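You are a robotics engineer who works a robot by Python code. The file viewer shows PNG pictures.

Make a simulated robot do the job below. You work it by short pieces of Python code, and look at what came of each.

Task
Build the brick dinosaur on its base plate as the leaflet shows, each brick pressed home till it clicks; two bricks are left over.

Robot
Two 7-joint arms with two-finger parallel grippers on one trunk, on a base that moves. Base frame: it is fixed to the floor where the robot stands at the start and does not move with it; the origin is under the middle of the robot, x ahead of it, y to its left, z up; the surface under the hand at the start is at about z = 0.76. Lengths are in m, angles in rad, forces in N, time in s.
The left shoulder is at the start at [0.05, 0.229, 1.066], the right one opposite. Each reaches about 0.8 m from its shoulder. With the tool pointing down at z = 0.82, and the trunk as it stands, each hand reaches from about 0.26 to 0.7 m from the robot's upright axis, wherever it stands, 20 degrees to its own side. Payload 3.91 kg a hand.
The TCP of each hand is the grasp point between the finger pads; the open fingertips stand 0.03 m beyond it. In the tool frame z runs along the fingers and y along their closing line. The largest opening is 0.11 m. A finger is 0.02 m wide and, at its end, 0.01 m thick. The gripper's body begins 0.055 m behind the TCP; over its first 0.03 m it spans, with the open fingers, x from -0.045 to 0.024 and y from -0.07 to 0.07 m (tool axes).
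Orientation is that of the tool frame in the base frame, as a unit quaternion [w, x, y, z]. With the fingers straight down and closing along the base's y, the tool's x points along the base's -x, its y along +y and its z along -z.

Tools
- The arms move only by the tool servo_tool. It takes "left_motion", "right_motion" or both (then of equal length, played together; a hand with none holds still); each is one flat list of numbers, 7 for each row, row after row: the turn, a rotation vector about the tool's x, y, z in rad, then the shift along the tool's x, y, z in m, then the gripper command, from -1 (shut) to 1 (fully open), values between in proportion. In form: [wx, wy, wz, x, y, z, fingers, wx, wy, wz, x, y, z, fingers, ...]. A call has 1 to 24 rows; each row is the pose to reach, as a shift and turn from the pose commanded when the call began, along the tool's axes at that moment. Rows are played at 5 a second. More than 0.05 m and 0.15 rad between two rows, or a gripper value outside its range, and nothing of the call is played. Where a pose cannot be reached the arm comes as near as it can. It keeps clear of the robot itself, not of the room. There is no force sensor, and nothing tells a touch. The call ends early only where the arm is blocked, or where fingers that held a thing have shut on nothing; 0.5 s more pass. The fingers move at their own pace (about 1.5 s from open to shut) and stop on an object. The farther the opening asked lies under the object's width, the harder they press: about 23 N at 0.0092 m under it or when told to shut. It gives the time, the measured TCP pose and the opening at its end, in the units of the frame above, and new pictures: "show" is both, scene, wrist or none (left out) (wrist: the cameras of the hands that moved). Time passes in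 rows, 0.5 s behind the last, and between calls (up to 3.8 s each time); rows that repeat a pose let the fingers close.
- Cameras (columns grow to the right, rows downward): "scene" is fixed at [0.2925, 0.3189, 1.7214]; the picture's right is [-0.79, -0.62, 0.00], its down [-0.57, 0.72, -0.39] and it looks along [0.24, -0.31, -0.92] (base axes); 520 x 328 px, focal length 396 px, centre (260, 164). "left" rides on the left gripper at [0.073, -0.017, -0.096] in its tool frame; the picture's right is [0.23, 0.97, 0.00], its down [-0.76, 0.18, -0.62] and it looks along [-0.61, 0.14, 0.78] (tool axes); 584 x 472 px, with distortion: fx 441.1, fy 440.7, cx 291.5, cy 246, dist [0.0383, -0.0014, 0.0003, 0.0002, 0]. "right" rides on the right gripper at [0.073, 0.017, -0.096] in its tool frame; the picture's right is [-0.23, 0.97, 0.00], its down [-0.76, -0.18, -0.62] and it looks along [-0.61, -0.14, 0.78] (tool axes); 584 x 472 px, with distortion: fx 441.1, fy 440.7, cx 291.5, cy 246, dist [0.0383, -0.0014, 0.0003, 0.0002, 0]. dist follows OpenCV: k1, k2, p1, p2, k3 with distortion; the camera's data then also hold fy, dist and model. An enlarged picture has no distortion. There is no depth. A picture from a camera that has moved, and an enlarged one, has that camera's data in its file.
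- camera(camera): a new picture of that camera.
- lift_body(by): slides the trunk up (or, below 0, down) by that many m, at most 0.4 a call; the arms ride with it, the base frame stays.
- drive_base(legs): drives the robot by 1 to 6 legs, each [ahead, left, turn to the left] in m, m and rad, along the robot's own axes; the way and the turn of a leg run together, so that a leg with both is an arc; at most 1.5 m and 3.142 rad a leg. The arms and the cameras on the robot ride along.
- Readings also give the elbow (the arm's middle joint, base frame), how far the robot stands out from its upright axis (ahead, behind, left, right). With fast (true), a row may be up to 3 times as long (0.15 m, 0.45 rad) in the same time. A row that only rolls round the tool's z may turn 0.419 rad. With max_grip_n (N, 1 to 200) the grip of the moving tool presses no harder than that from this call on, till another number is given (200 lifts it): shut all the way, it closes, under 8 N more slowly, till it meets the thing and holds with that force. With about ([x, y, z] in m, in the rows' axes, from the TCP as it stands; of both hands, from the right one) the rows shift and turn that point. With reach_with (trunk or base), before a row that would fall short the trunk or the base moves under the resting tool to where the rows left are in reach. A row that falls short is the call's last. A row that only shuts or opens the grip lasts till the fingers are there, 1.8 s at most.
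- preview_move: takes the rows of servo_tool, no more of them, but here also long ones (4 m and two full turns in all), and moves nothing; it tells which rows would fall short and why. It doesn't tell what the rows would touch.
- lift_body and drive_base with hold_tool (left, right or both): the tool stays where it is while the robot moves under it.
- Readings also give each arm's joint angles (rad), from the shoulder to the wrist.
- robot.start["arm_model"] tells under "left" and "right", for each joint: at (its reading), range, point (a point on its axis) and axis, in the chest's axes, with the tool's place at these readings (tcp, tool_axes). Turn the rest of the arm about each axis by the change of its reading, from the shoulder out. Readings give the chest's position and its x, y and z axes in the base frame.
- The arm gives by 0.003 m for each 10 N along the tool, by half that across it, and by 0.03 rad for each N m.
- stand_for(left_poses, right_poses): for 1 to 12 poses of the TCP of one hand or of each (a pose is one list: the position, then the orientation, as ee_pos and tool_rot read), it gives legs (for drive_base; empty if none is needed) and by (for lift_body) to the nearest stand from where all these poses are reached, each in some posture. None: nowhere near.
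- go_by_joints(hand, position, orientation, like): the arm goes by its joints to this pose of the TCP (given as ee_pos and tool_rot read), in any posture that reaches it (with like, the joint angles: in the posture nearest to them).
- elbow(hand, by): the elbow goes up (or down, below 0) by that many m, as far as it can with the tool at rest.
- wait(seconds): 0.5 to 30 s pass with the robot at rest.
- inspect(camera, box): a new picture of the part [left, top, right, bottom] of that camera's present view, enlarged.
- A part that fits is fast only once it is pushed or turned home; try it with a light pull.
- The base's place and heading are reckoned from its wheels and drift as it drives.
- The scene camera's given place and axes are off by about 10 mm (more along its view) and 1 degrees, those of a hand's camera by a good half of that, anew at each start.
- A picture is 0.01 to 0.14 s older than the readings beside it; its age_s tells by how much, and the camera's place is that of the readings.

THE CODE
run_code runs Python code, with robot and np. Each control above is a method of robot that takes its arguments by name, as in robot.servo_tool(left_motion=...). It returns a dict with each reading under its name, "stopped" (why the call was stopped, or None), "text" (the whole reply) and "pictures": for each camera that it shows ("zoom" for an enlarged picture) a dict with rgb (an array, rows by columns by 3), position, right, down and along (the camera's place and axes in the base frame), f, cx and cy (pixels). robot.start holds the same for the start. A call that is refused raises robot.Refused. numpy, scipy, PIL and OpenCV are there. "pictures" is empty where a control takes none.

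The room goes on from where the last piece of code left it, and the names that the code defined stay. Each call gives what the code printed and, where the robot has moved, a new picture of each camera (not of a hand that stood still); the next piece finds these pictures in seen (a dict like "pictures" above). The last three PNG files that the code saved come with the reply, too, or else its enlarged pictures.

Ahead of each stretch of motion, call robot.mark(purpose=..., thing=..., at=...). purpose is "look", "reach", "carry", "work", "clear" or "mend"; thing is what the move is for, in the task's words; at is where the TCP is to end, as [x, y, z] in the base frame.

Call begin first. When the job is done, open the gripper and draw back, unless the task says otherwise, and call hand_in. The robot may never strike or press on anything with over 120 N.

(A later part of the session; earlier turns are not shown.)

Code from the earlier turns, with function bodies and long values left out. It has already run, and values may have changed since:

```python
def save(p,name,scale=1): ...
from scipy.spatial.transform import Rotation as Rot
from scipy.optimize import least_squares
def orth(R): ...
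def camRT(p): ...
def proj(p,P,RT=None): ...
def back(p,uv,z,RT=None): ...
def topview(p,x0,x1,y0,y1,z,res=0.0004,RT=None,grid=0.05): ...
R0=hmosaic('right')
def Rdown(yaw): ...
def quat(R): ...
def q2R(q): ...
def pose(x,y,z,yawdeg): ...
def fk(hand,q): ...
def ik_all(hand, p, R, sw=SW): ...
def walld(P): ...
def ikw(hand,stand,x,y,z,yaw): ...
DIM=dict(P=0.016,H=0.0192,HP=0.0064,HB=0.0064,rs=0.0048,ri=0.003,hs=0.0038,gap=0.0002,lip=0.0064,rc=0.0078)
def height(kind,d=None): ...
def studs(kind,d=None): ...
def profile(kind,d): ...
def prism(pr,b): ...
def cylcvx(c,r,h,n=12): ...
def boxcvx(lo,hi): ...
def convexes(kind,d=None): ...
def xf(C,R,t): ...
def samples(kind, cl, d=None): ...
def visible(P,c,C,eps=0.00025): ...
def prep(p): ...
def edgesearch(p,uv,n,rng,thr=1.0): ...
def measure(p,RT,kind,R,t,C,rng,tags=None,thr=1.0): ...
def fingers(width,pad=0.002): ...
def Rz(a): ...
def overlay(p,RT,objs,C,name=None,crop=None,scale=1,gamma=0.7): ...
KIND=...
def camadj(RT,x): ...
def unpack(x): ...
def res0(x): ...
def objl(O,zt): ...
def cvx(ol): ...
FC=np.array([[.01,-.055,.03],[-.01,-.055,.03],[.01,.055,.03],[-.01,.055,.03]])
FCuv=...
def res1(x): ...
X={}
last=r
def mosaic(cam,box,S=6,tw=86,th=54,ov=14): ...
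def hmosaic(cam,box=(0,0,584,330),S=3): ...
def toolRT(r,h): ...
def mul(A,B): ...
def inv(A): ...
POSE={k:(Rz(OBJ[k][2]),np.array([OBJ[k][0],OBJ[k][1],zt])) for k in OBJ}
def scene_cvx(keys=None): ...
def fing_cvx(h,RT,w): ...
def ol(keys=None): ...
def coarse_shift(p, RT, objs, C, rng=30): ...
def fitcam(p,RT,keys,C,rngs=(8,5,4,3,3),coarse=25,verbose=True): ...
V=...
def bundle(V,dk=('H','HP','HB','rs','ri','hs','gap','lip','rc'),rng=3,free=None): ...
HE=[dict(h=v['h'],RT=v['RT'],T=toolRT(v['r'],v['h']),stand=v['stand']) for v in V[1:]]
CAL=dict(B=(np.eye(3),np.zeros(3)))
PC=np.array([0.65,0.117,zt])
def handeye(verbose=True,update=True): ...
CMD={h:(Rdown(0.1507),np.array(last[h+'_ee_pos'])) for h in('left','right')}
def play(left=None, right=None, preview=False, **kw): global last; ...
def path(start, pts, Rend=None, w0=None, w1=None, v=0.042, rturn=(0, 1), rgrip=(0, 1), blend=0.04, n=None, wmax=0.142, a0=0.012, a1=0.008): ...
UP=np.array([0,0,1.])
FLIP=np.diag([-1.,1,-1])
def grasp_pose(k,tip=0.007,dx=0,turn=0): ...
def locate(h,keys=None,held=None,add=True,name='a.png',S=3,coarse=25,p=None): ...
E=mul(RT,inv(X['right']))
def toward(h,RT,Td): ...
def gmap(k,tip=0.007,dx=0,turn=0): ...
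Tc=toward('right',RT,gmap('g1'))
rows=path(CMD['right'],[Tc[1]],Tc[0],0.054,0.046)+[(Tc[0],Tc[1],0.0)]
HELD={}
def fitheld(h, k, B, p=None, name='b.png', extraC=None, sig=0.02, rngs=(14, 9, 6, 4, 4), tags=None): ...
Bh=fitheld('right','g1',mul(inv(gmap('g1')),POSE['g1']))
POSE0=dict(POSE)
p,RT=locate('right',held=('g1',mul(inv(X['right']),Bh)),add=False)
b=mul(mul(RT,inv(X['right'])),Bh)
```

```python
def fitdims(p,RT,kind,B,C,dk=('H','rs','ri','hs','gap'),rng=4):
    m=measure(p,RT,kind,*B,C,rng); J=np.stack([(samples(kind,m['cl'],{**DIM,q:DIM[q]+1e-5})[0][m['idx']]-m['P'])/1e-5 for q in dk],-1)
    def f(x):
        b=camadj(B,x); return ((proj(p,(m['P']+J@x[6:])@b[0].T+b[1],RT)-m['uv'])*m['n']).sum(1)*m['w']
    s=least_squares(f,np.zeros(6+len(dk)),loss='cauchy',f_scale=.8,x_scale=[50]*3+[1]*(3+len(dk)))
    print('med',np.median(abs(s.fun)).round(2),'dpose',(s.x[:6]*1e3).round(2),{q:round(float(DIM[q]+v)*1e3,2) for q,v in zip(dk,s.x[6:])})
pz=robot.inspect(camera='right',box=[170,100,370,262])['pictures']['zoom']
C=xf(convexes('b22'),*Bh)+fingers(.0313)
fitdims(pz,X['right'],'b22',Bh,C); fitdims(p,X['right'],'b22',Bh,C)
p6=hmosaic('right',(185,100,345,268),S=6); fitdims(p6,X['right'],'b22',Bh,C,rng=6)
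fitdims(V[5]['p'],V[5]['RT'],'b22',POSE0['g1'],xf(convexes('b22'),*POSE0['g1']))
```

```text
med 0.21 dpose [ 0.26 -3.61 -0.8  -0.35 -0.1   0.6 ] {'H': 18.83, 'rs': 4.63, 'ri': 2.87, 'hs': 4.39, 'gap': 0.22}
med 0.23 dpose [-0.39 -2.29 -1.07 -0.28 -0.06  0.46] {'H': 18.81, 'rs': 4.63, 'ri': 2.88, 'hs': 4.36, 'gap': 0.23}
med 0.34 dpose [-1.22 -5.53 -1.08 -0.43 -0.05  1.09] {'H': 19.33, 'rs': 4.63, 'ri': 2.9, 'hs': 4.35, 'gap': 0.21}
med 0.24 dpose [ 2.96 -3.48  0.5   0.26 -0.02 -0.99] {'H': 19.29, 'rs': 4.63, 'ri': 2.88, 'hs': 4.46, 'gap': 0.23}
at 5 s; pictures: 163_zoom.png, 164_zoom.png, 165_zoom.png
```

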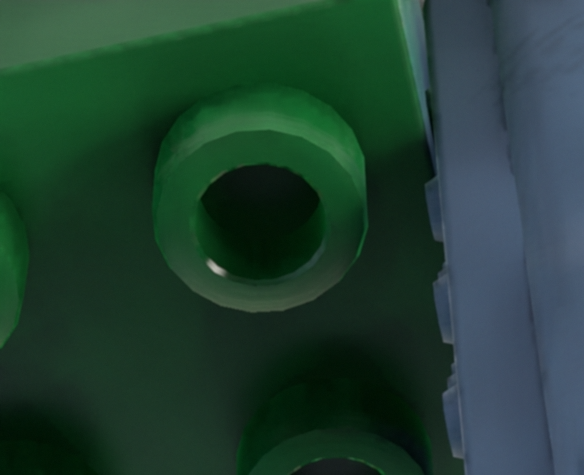

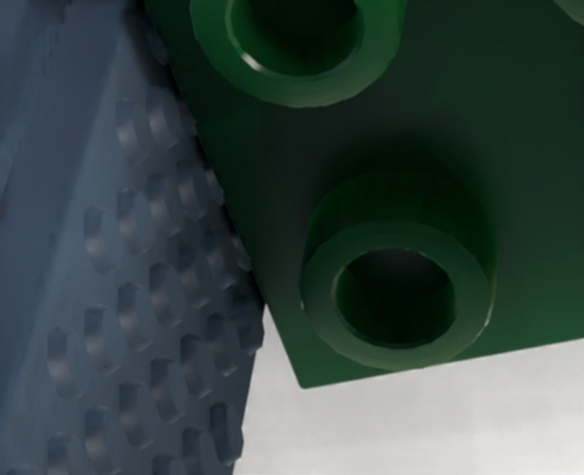

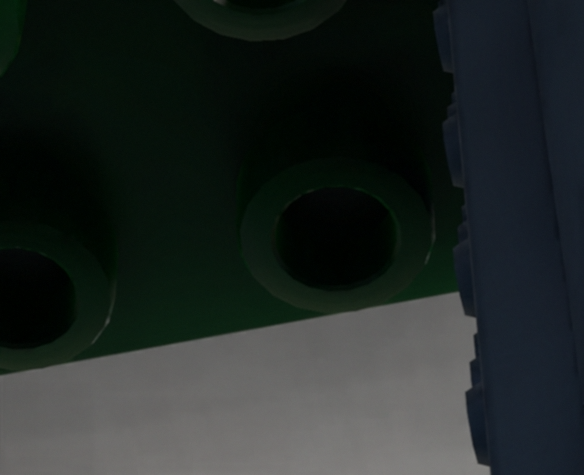

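```python
DIM.update(H=0.0190,HP=0.0064,HB=0.0063,rs=0.00462,ri=0.00289,hs=0.00435,gap=0.00023,lip=0.0066,rc=0.00776)
POSE['g1']=POSE0['g1']
for i in range(2): bundle(V,dk=())
POSE0=dict(POSE); del POSE['g1']
for e,v in zip(HE,V[1:]): e['RT']=v['RT']
handeye()
Bh=fitheld('right','g1',Bh,name=None); HELD['right']=('g1',Bh)
LH=0.0192
SEAT=dict(g1=(0.016,0,0),g3=(-0.048,0,0),tail=(0.056,0,0),arch=(-0.016,0,LH),oL=(0.016,0,2*LH),oR=(-0.016,0,2*LH),y22=(-0.048,0,2*LH),g2=(-0.048,0,3*LH),red=(-0.056,0,4*LH),head=(-0.056,0,4*LH+.0064),wR=(-0.04,-0.008,5*LH+.0064),wL=(-0.04,0.008,5*LH+.0064))
def seat(k): return mul(POSE['base'],(np.eye(3),np.array(SEAT[k])+[0,0,0.0064]))
def placemap(h):
    k,B=HELD[h]; return mul(seat(k),inv(B))
Tp=mul(CAL['B'],placemap('right')); print(Tp[1],Rot.from_matrix(Tp[0]@FLIP).as_rotvec())
robot.mark(purpose='carry',thing='green 2x2 brick',at=Tp[1].tolist())
p0=CMD['right'][1]
play(right=path(CMD['right'],[p0+0.05*UP,Tp[1]+0.05*UP,Tp[1]+0.010*UP],Tp[0],0,0,rturn=(.1,.85),v=0.035));
```

```text
22015 0.266 {'P': 16.0, 'H': 19.0, 'HP': 6.4, 'HB': 6.3, 'rs': 4.62, 'ri': 2.89, 'hs': 4.35, 'gap': 0.23, 'lip': 6.6, 'rc': 7.76}
22026 0.268 {'P': 16.0, 'H': 19.0, 'HP': 6.4, 'HB': 6.3, 'rs': 4.62, 'ri': 2.89, 'hs': 4.35, 'gap': 0.23, 'lip': 6.6, 'rc': 7.76}
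dX [-0.8  1.4 -0.4 -0.2 -0.2 -0.1 -0.2  1.2 -0.3 -0.1 -0.1 -0. ] 
sd [1.  1.1 1.5 0.4 0.3 0.6 0.9 0.9 1.4 0.3 0.2 0.5] 
B [ 1.6 -0.7 -1.   3.  -0.2  2.3 -0.4] scale [ 0.0001 -0.0413  0.0004]
rms [0.55 0.81 0.49 0.3  0.61 0.48] last [ 0.8 -0.3  0.1  0.3 -0.4 -0.6] fing [ 0.7  0.4  0.4  1.2 -1.  -0.3 -0.3 -1.9 -1.  -0.3 -0.3  0.5  0.4  0.1  0.7  0. ]
held g1 n 287 / 287 med 0.34 pos [ 0.13 -0.55 37.26] drot mrad [ 2.  -2.8 -0.1]
[0.67041 0.11479 0.80416] [ 0.00726  0.00124 -0.13626]
right t 8.0 rows 11 read-cmd mm [0.4 1.4 1.1] mrad [-1.5 -3.1  0.2] w 0.0307 q [1.484, -0.003, -1.641, 0.969, -1.604, 1.459, -1.878] elbow [0.5255, -0.1436, 1.0384] chest z 1.0644 wall 0.113
at 8 s; pictures: scene, right, 166_zoom.png
```

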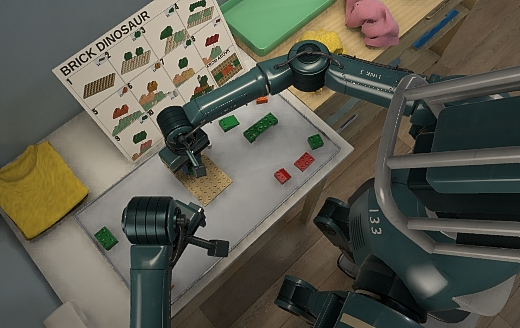

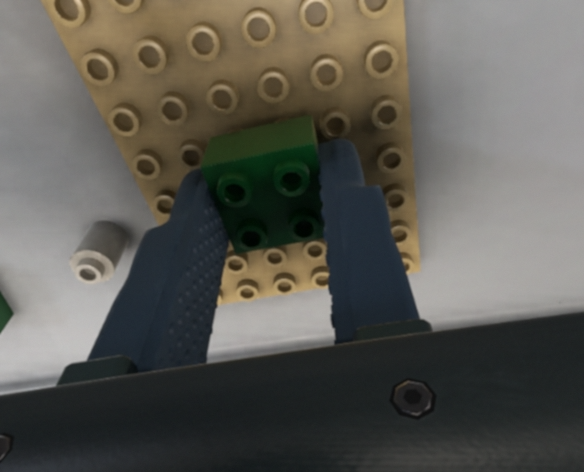

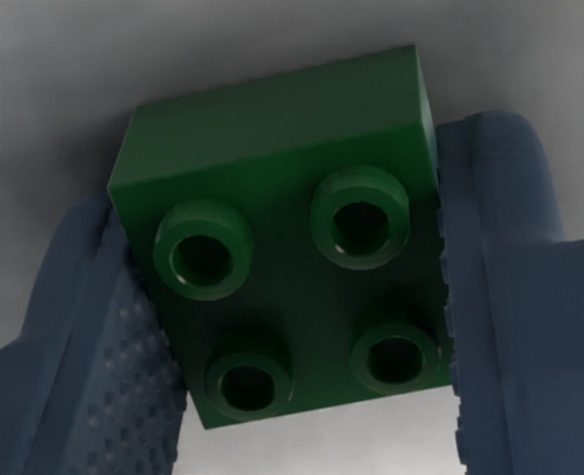

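```python
BUILT=['base']
def check(h,add=True,name='a.png',keys=None,refit=True,coarse=25):
    k,B=HELD[h]
    if refit: B=fitheld(h,k,B,name='b.png'); HELD[h]=(k,B)
    p,RT=locate(h,keys=keys or BUILT,held=(k,mul(inv(X[h]),B)),add=add,name=None,coarse=coarse)
    b=mul(mul(RT,inv(X[h])),B); e=mul(inv(seat(k)),b)
    print('>> brick vs seat mm',(e[1]*1e3).round(2),'mrad',(Rot.from_matrix(e[0]).as_rotvec()*1e3).round(1))
    if name: overlay(p,RT,[(KIND[k],*b)]+ol(keys or BUILT),scene_cvx(keys or BUILT)+fing_cvx(h,RT,last[h+'_width'])+xf(convexes(KIND[k]),*b),name,gamma=0.6)
    return p,RT,e
p,RT,e=check('right')
```

```text
held g1 n 287 / 287 med 0.43 pos [ 0.09 -0.45 37.31] drot mrad [-2.2 -0.7 -0.5]
fitcam n 1057 med 0.38 shift [-3  8]
fitcam n 1053 med 0.38 shift 
seen-read mm [-0.17  0.34 -1.56] mrad [-0.  -2.8 -0. ] | seen-cmd [ 0.22  1.74 -0.42] [-1.5 -5.9  0.2]
>> brick vs seat mm [0.24 1.83 9.52] mrad [ 1.5 -6.8  0.6]
at 8 s; pictures: b.png, a.png
```

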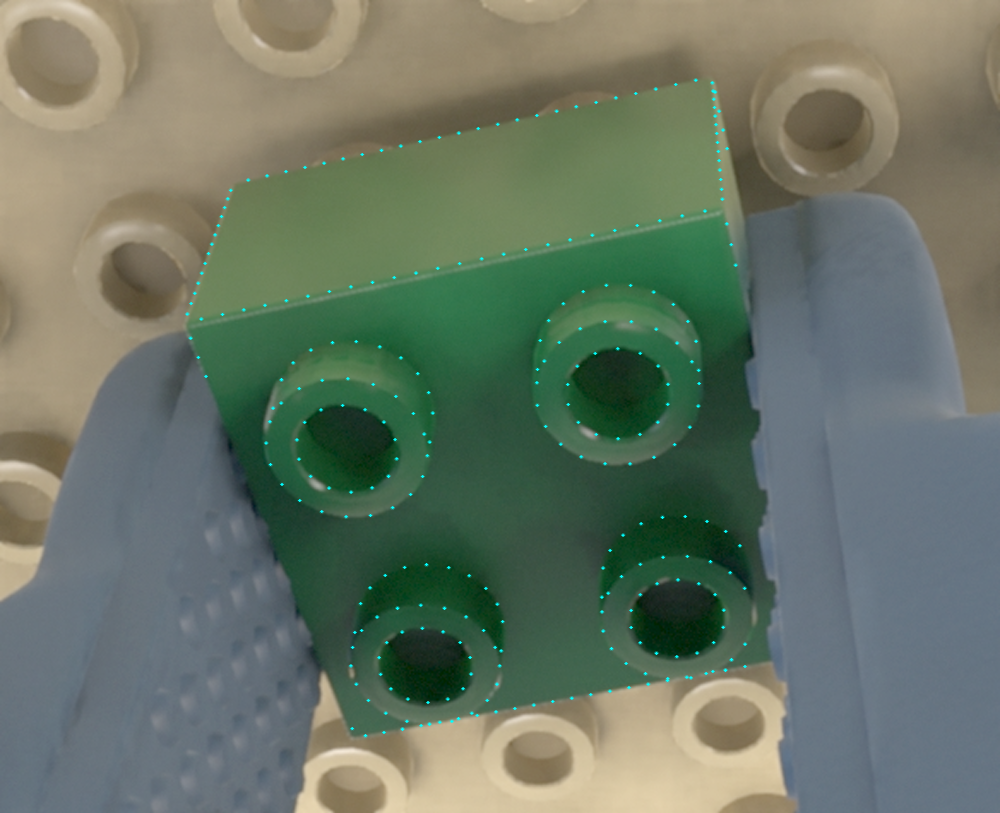

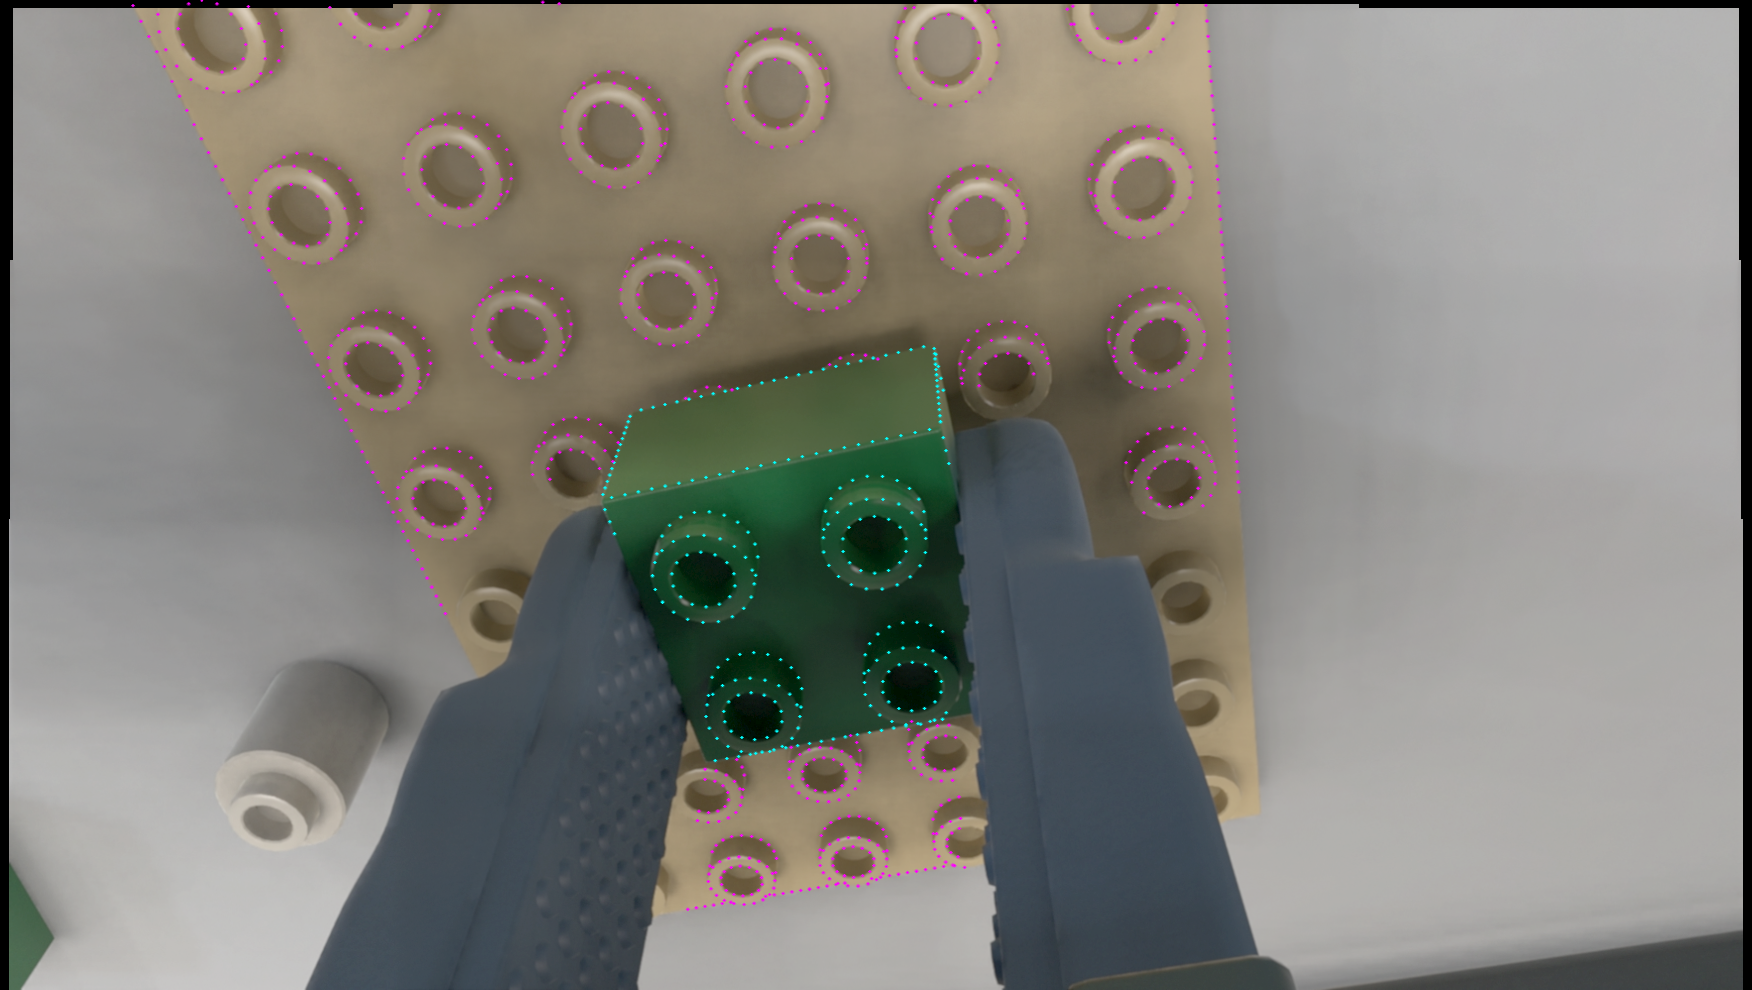

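```python
Tc=toward('right',RT,placemap('right'))
robot.mark(purpose='work',thing='green 2x2 brick',at=Tc[1].tolist())
play(right=[(Tc[0],Tc[1]+z*UP,0) for z in(0.007,0.0045,0.002,-0.001)])
p,RT,e=check('right',add=False)
```

```text
right t 9.2 rows 4 read-cmd mm [0.4 1.2 5.3] mrad [ 3.8 -0.4  0.8] w 0.0307 q [1.471, -0.002, -1.641, 0.958, -1.602, 1.454, -1.89] elbow [0.522, -0.1465, 1.0307] chest z 1.0641 wall 0.113
held g1 n 286 / 287 med 0.35 pos [ 0.1  -0.43 37.29] drot mrad [-0.7 -0.  -0.5]
fitcam n 1025 med 0.42 shift [-4  6]
fitcam n 1027 med 0.42 shift 
seen-read mm [ 0.23  0.38 -1.74] mrad [-2.3 -1.2 -0.3] | seen-cmd [0.6  1.54 3.52] [ 1.5 -1.6  0.5]
>> brick vs seat mm [ 0.17 -0.04  2.97] mrad [3.1 4.6 0.9]
at 9 s; pictures: scene, right, b.png, a.png
```

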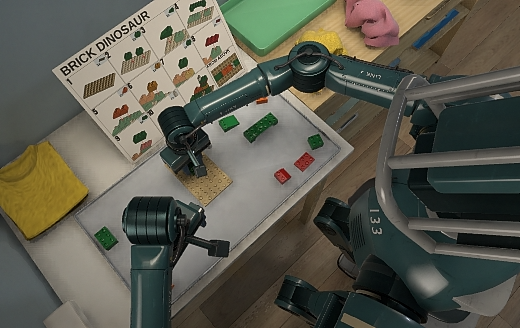

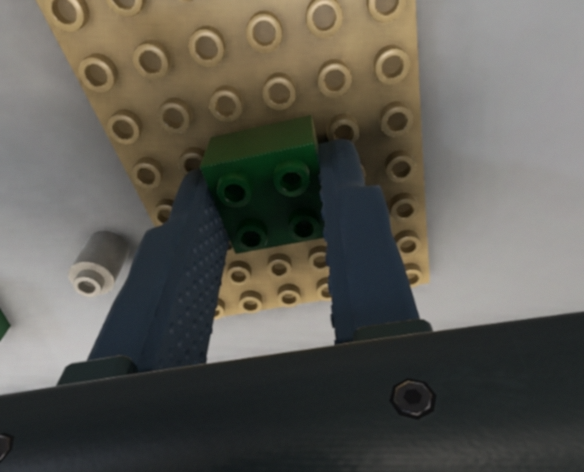

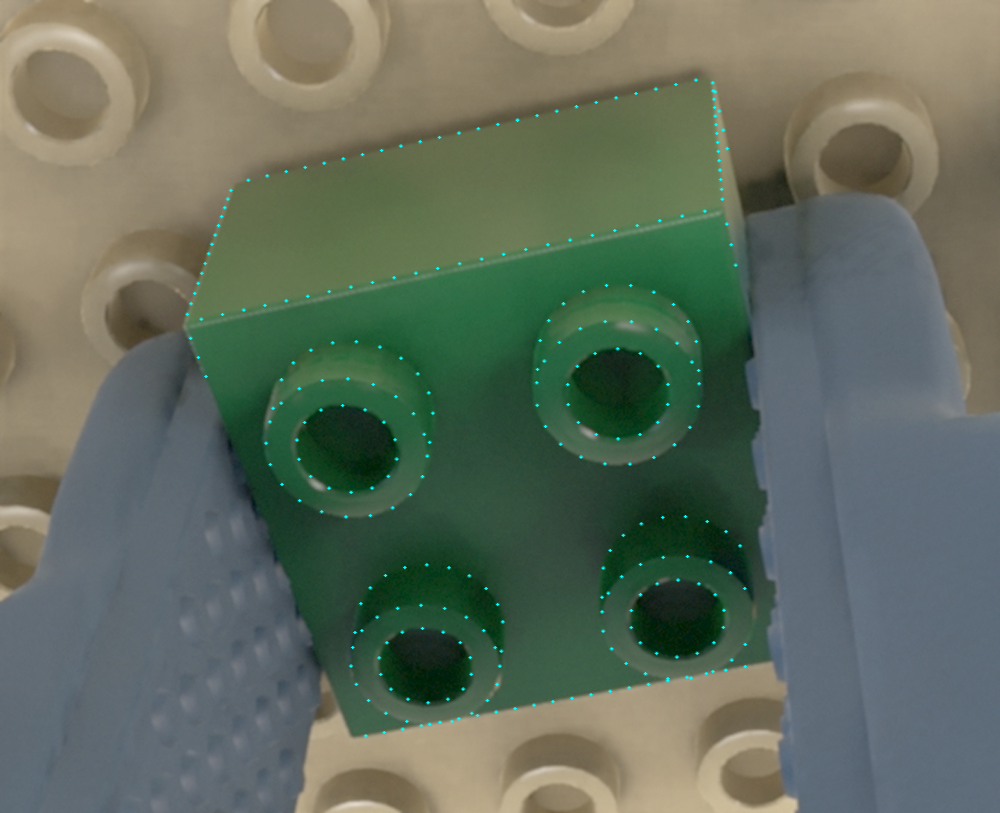

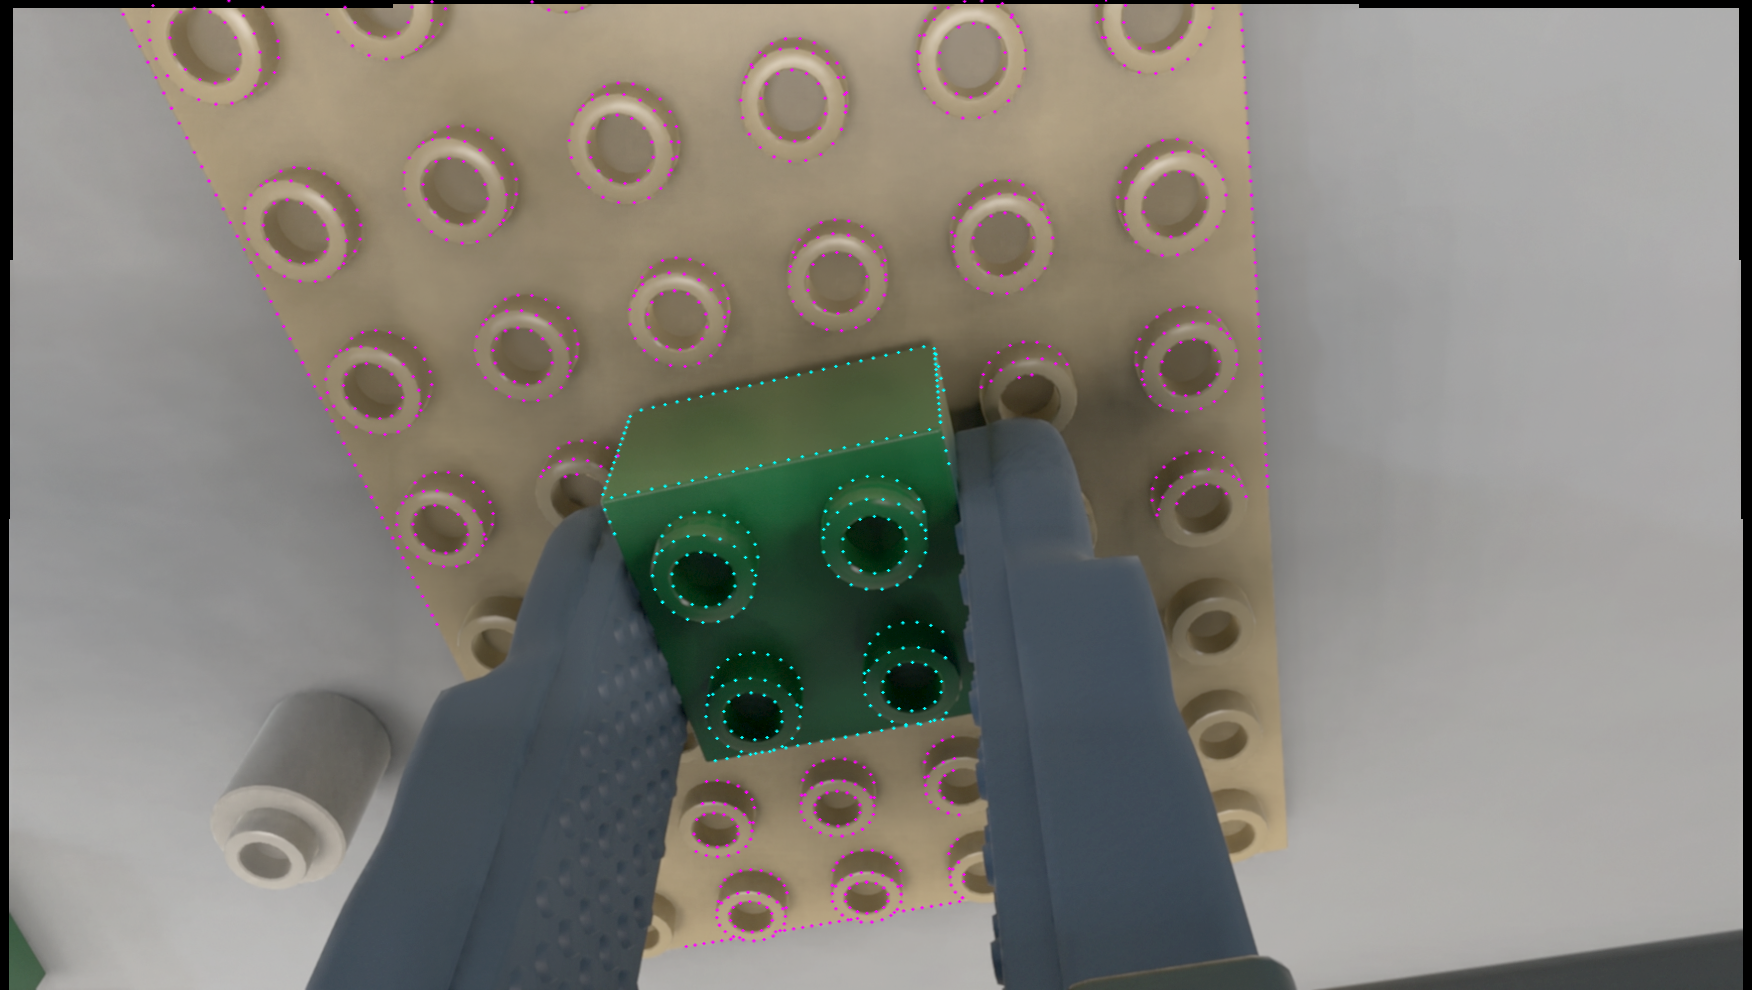

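```python
play(right=[(Tc[0],Tc[1]+z*UP,0) for z in(-0.0035,-0.006)])
p,RT,e=check('right',add=False)
```

```text
right t 9.8 rows 2 read-cmd mm [-0.3  1.   6.6] mrad [ 3.8 -0.4  0.8] w 0.0307 q [1.466, -0.005, -1.642, 0.953, -1.604, 1.449, -1.892] elbow [0.5268, -0.1469, 1.0302] chest z 1.064 wall 0.113
held g1 n 286 / 286 med 0.36 pos [ 0.06 -0.41 37.36] drot mrad [-1.2  0.1 -0.8]
fitcam n 1003 med 0.39 shift [-8 -1]
fitcam n 1033 med 0.39 shift 
seen-read mm [ 0.93  0.62 -0.97] mrad [-2.7 -1.  -0.4] | seen-cmd [0.61 1.57 5.59] [ 1.1 -1.4  0.4]
>> brick vs seat mm [ 0.2  -0.   -0.03] mrad [3.8 4.9 1.6]
at 10 s; pictures: scene, right, b.png, a.png
```

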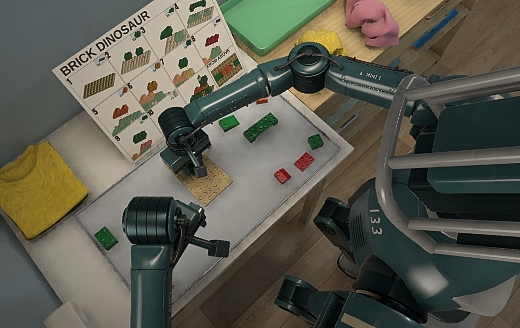

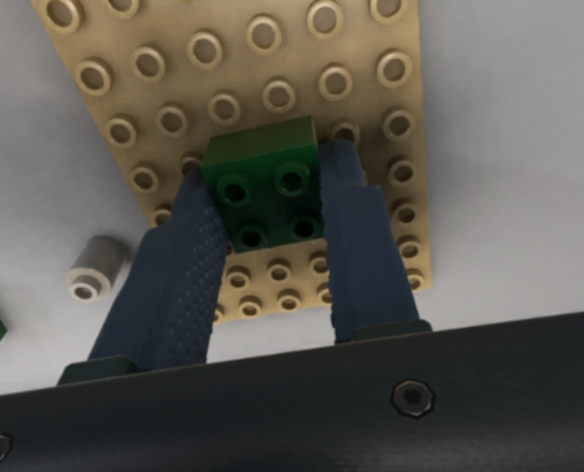

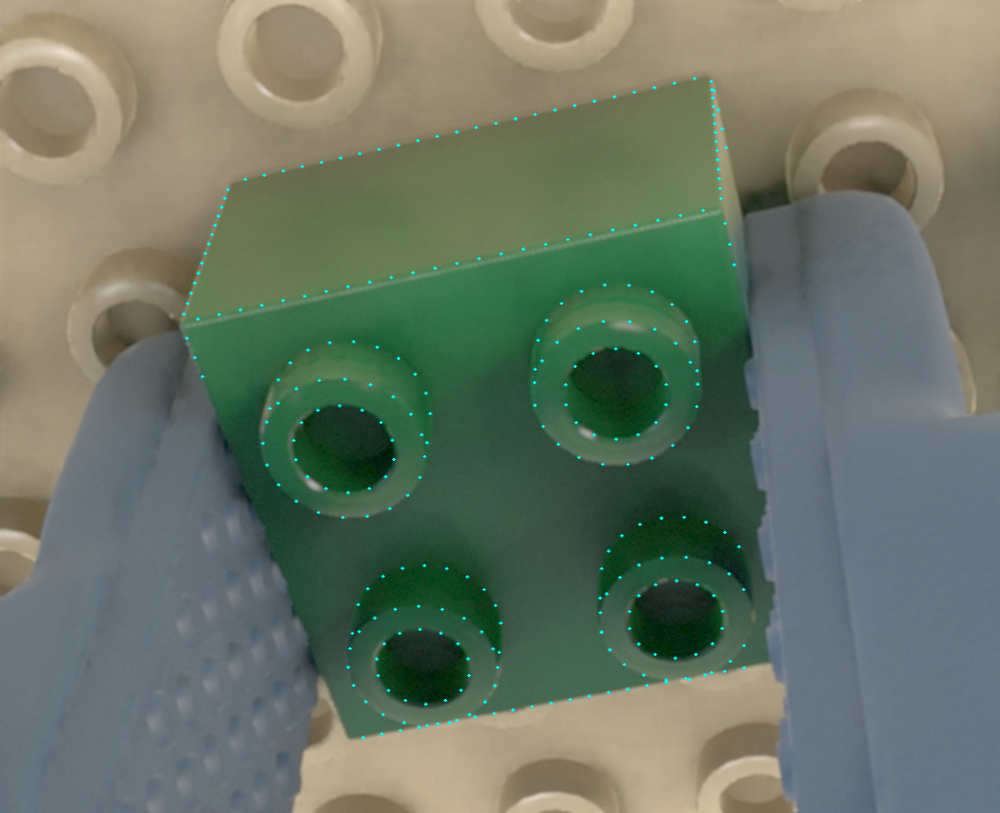

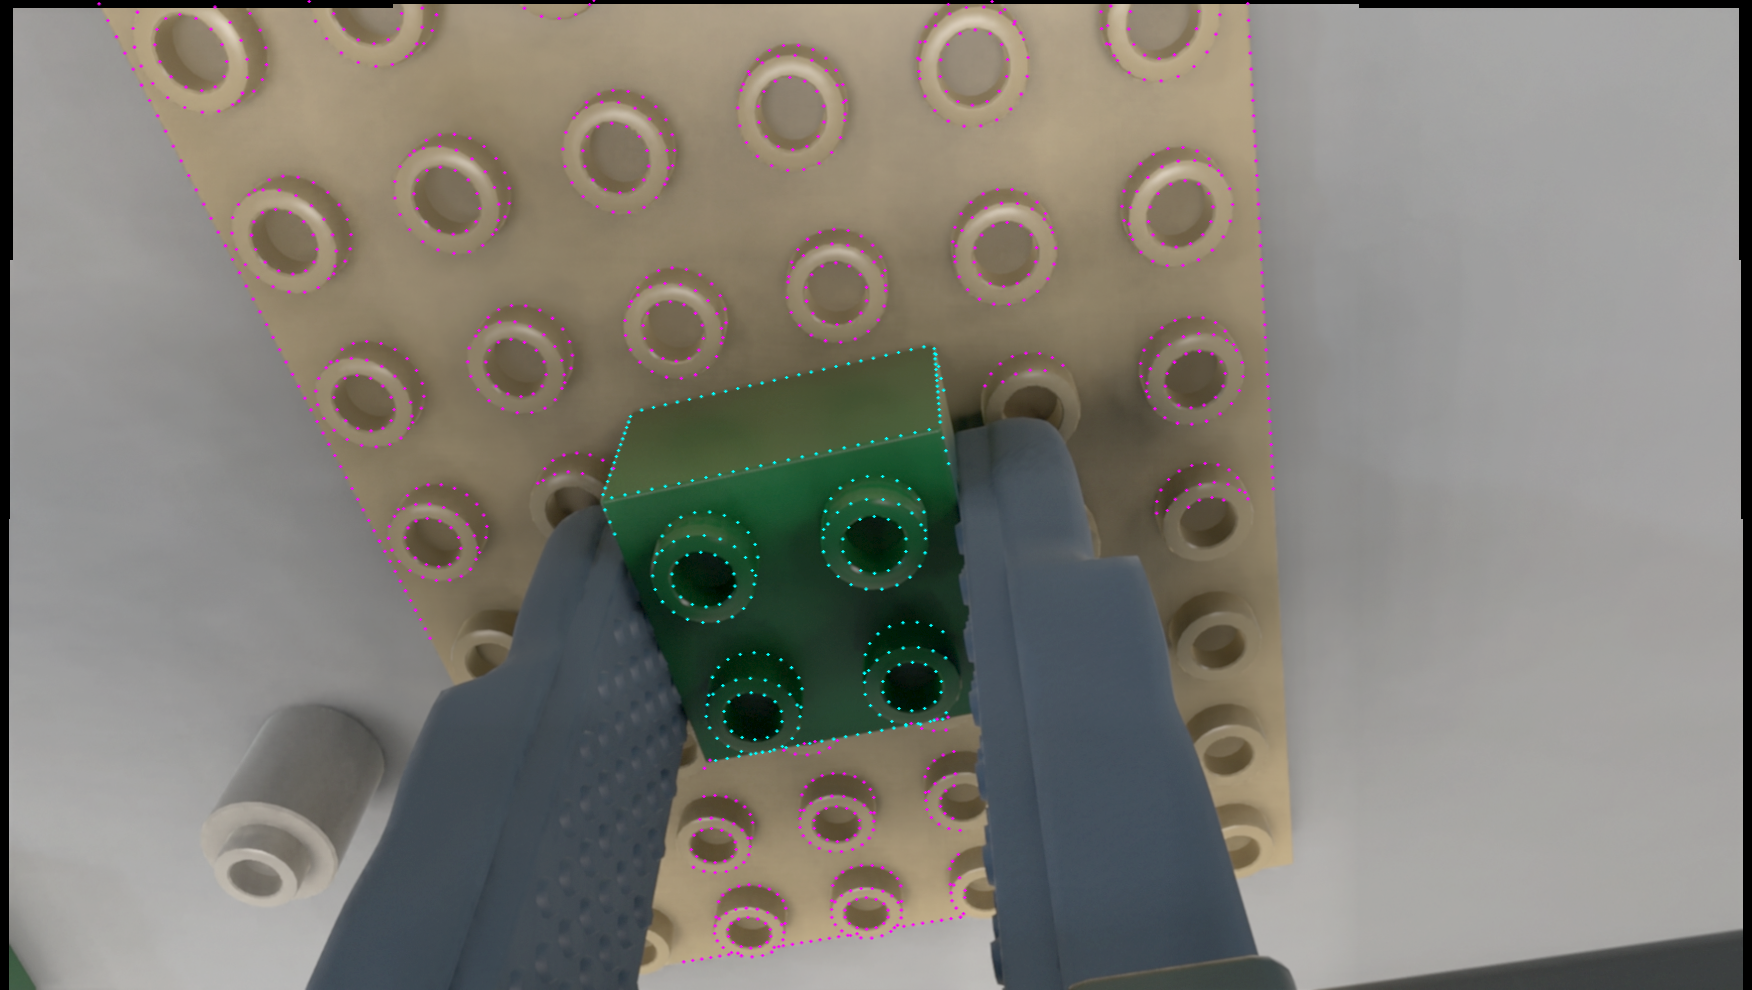

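```python
play(right=[(Tc[0],Tc[1]+z*UP,0) for z in(-0.001,0.0015)])
p,RT,e=check('right',add=False,name=None)
```

```text
right t 11.1 rows 2 read-cmd mm [0.3 0.8 1.3] mrad [-0.   1.9  0.8] w 0.0307 q [1.471, 0.003, -1.642, 0.97, -1.602, 1.452, -1.883] elbow [0.5226, -0.1484, 1.0318] chest z 1.065 wall 0.113
held g1 n 286 / 286 med 0.43 pos [ 0.05 -0.42 37.39] drot mrad [0.2 0.9 0.1]
fitcam n 1012 med 0.39 shift [-8 14]
fitcam n 1030 med 0.41 shift 
seen-read mm [ 0.32  0.85 -3.2 ] mrad [ 0.1 -3.8 -0.4] | seen-cmd [ 0.59  1.6  -1.93] [ 0.  -1.9  0.4]
>> brick vs seat mm [ 0.22 -0.02 -0.09] mrad [2.5 5.1 1.5]
at 11 s; pictures: scene, b.png
```

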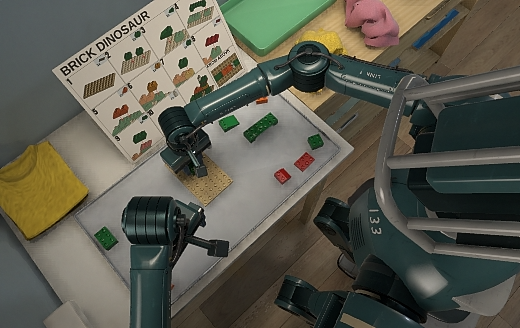

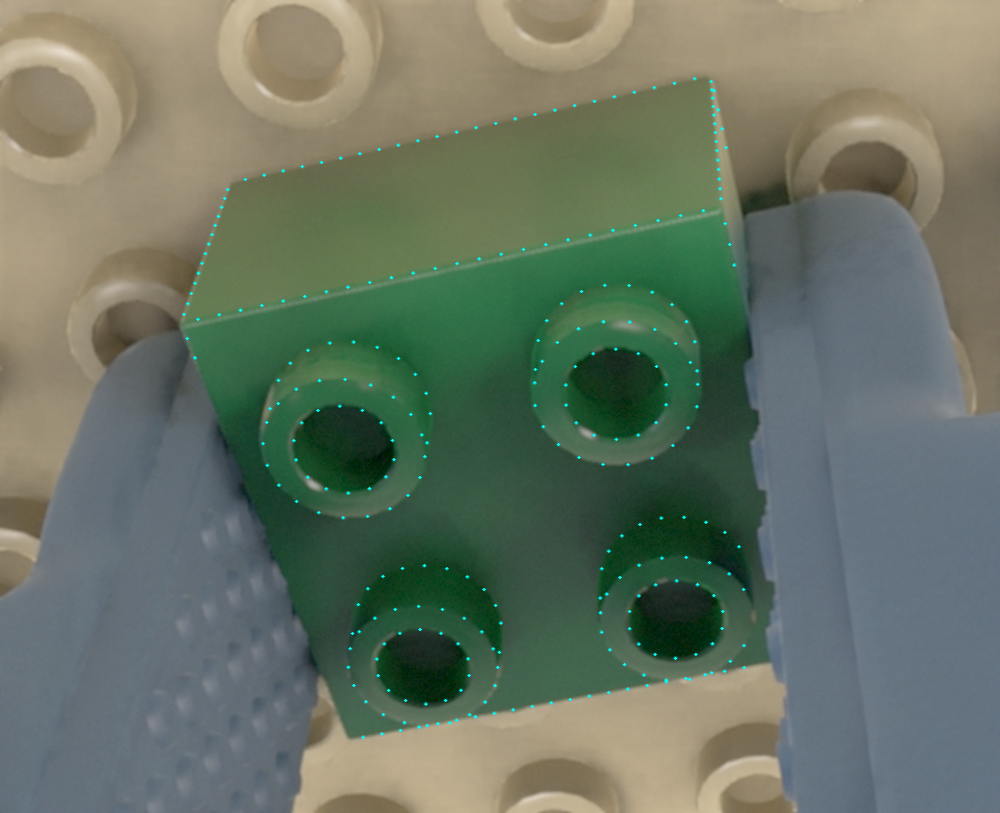

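```python
def placed(h):
    k,B=HELD.pop(h); POSE[k]=seat(k); BUILT.append(k); return k
def rebias(h,dp=(0,0,0),dr=(0,0,0)):
    CMD[h]=(Rot.from_rotvec(np.array(dr)*1e-3).as_matrix()@CMD[h][0],CMD[h][1]+np.array(dp)*1e-3)
def release_rows(h,down=0.0018,w=0.05):
    R,p=CMD[h]; p=p-down*UP; return [(R,p,0.0),(R,p,w)],(R,p)
placed('right'); rebias('right',(0.6,1.5,0))
G=grasp_pose('tail',tip=0.0065,dx=-0.001)
rows,st=release_rows('right'); end=G[1]+0.035*UP
rows+=path(st,[st[1]+0.06*UP,end+0.03*UP,end],G[0],0.05,0.054,rturn=(0.12,0.95))
robot.mark(purpose='clear',thing='green 2x2 brick',at=end.tolist())
play(right=rows)
G=grasp_pose('g3')
robot.mark(purpose='reach',thing='second green 2x2 brick',at=G[1].tolist())
play(left=path(CMD['left'],[G[1]+0.09*UP,G[1]+0.03*UP],G[0],0.11,0.048,rturn=(0,.8),rgrip=(0,.7)));
p,RT=locate('left'); handeye()
```

```text
right t 15.5 rows 19 read-cmd mm [-1.4 -1.1 -0.2] mrad [ 2.1  3.9 -4.6] w 0.0526 q [1.517, 0.49, -1.621, 1.407, -1.602, 1.489, -0.164] elbow [0.5206, -0.2978, 1.0477] chest z 1.065 wall 0.113
left t 18.0 rows 10 read-cmd mm [2.3 0.4 0.6] mrad [1.8 6.1 1.2] w 0.0481 q [1.461, 0.778, -1.569, 1.62, -1.651, 1.503, -2.388] elbow [0.3529, 0.4755, 1.0374] chest z 1.0666 wall 0.137
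fitcam n 788 med 0.27 shift [ 1 19]
fitcam n 745 med 0.27 shift 
seen-read mm [-1.67 -0.57 -1.72] mrad [ 0.1 -1.5  3.8] | seen-cmd [ 0.59 -0.13 -1.12] [1.9 4.5 5. ]
dX [-0.1 -0.5 -0.1  0.2 -0.1 -0.1  0.  -0.7  1.2  0.2  0.2 -0.2] 
sd [0.9 0.9 1.3 0.3 0.2 0.5 0.7 0.7 1.3 0.3 0.2 0.5] 
B [ 1.1 -0.8 -1.4  3.1 -0.3  0.7  0.5] scale [-0.0011 -0.0396  0.0019]
rms [1.1  0.84 1.39 0.26 0.86 0.87] last [-2.1 -1.2 -2.2 -0.  -0.7  1.4] fing [ 1.   0.7  0.7  1.5 -0.5  0.1  0.1 -1.5 -1.1  0.2 -0.2  0.8 -0.5 -0.6  0.2 -0.6]
at 18 s; pictures: scene, right, left, a.png
```

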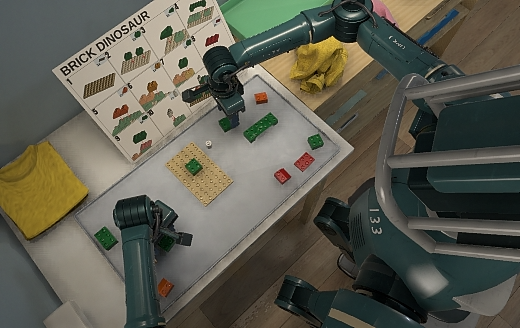

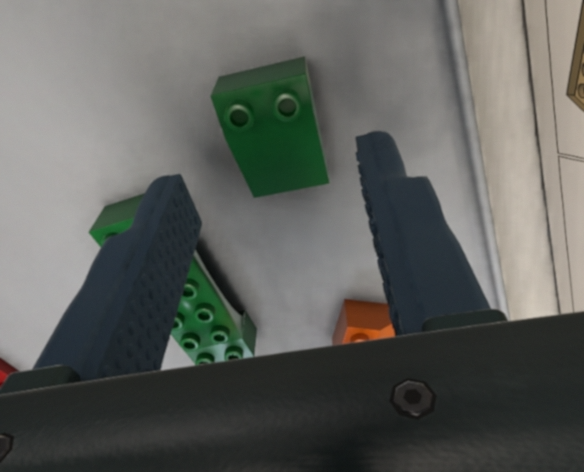

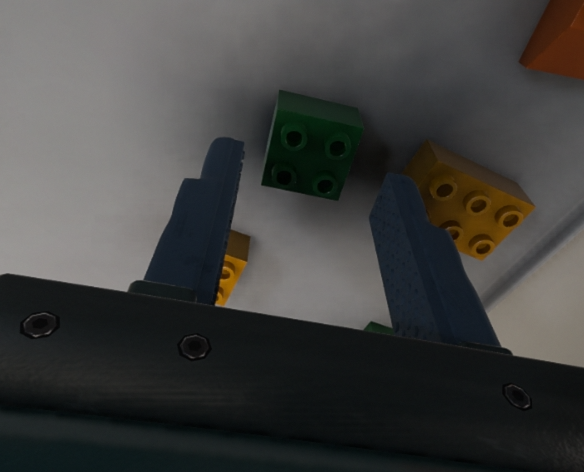

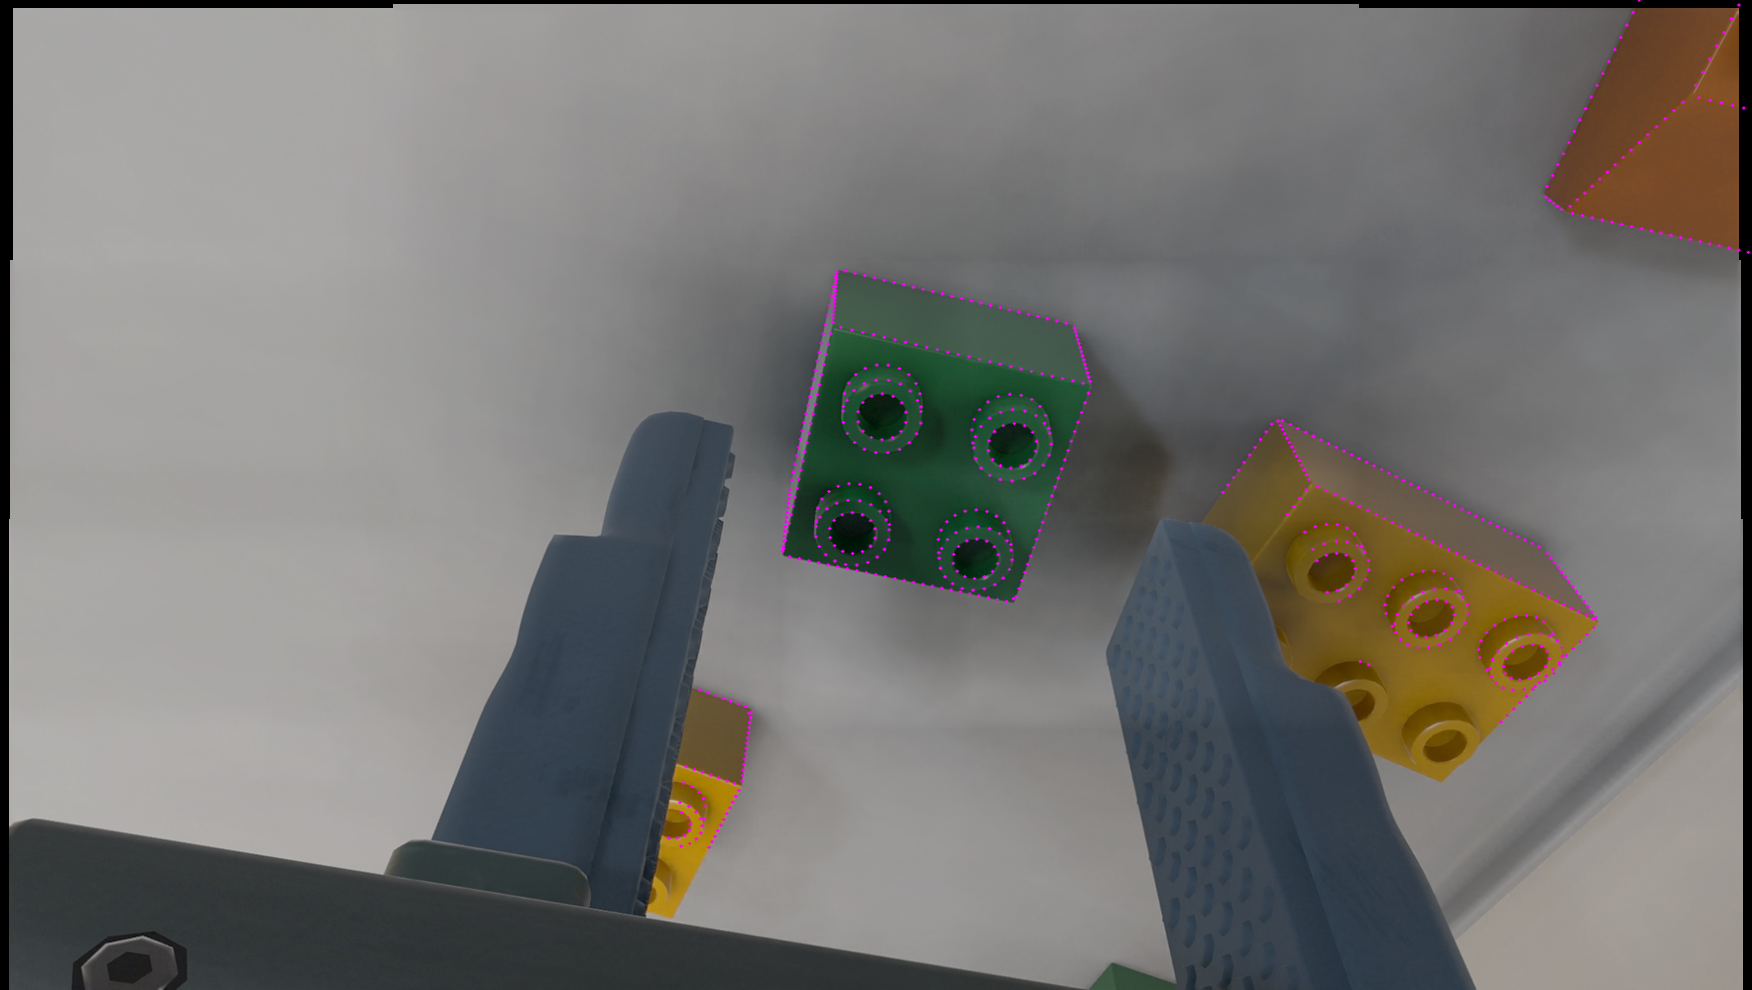

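```python
RTl=RT
pr,RTr=locate('right',name=None)
import inspect as _i
def handeye(verbose=True,update=True,ssig=0.01):
    X0=dict(X)
    def un(x):
        Xs={'left':camadj(X0['left'],x[:6]),'right':camadj(X0['right'],x[6:12])}
        Bs=[(Rz(x[14+3*i]),PC-Rz(x[14+3*i])@PC+[x[12+3*i],x[13+3*i],x[18]]) for i in(0,1)]
        return Xs,Bs
    def f(x):
        Xs,Bs=un(x); r=[]
        for e in HE:
            E=mul(e['RT'],inv(Xs[e['h']])); E=mul(Bs[e['stand']],(E[0],PC+(E[1]-PC)*(1+x[19])))
            r+= [(E[1]-e['T'][1])/0.0007,Rot.from_matrix(E[0]@e['T'][0].T).as_rotvec()/0.002]
        for h in('left','right'): r.append((proj(R0,FC*[1+x[20],1+x[21],1]/(1+x[19]),Xs[h])-FCuv[h]).ravel()/2)
        r.append([x[19]/ssig,x[20]/0.1,x[21]/0.004])
        return np.concatenate(r)
    s=least_squares(f,np.zeros(22),x_scale=1e-3); Xs,Bs=un(s.x)
    if update: X.update(Xs); CAL['B']=Bs[1]; CAL['s']=s.x[19]
    if verbose:
        sd=np.sqrt(np.diag(np.linalg.inv(s.jac.T@s.jac)))
        print('dX',(s.x[:12]*1e3).round(1),'\nsd',(sd[:12]*1e3).round(1),'\nB',(s.x[12:19]*1e3).round(1),'scale',s.x[19:].round(4),sd[19].round(4))
        print((s.fun[:6*len(HE)].reshape(-1,6)*[.7,.7,.7,2,2,2]).round(1))
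handeye(update=False)
for h in('left','right'):
    pf,Rf,_,_=fk(h,last[h+'_joint angles']); Rc=np.array(last['chest axes']).T; print(h,'fk-read',((Rc@pf+last['chest position']-last[h+'_ee_pos'])*1e3).round(1))
print(last['text'])
```

```text
fitcam n 452 med 0.43 shift [-9  5]
fitcam n 446 med 0.41 shift 
seen-read mm [1.67 0.35 1.11] mrad [-0.5  0.7  2.4] | seen-cmd [ 0.13 -0.65  1.01] [ 1.6  4.7 -0.6]
dX [ 0.1 -0.   0.1  0.3 -0.  -0.4  0.2 -0.2 -0.1  0.4  0.1 -0.6] 
sd [1.1 1.2 1.4 0.3 0.3 0.5 0.9 0.9 1.3 0.3 0.2 0.5] 
B [ 0.7 -0.9 -1.5  2.6 -0.3  0.2  1. ] scale [-0.0019 -0.0368  0.0045] 0.0014
[[ 0.1 -0.2 -0.3  0.6  2.5  1.2]
 [-0.1  0.2  0.7  0.   0.4 -1.5]
 [-0.5  0.9  0.  -0.6 -0.2 -0.7]
 [ 0.7 -0.3  0.3  0.4  0.8 -1.6]
 [ 0.4  0.   0.5  0.6  0.2 -1.9]
 [-0.2 -0.1 -1.1  0.3 -2.  -1. ]
 [-1.2 -0.7 -1.   0.1 -1.   1.7]
 [ 0.8  0.3  0.8 -0.3  0.5  1.7]]
left fk-read [-0.9 -0.9 -0.2]
right fk-read [ 0.1 -0.9  0.5]
t: 18.0
left_ee_pos: [0.597, 0.3002, 0.8281]
left_tool_rot: [-0.003, -0.029, 1.0, 0.001]
left_width: 0.0481
left_joint angles: [1.461, 0.778, -1.569, 1.62, -1.651, 1.503, -2.388]
left_elbow: [0.3529, 0.4755, 1.0374]
right_ee_pos: [0.681, -0.0444, 0.8319]
right_tool_rot: [-0.002, 0.816, 0.579, -0.001]
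right_width: 0.0526
right_joint angles: [1.513, 0.49, -1.623, 1.407, -1.604, 1.485, -0.166]
right_elbow: [0.5206, -0.2978, 1.0477]
left joints allow a turn about the tool's z of: [0.524, -5.411]
trunk travel left (down, up): [-0.286, 0.217]
robot x, y, heading: [0.1359, 0.006, 0.15]
stands out: [0.604, 0.295, 0.495, 0.421]
chest position: [0.1388, 0.0052, 1.0666]
chest axes: [[0.9887, 0.15, 0.0], [-0.15, 0.9887, 0.0], [0.0, 0.0, 1.0]]
at 18 s; pictures: 257_zoom.png, 258_zoom.png, 259_zoom.png
```

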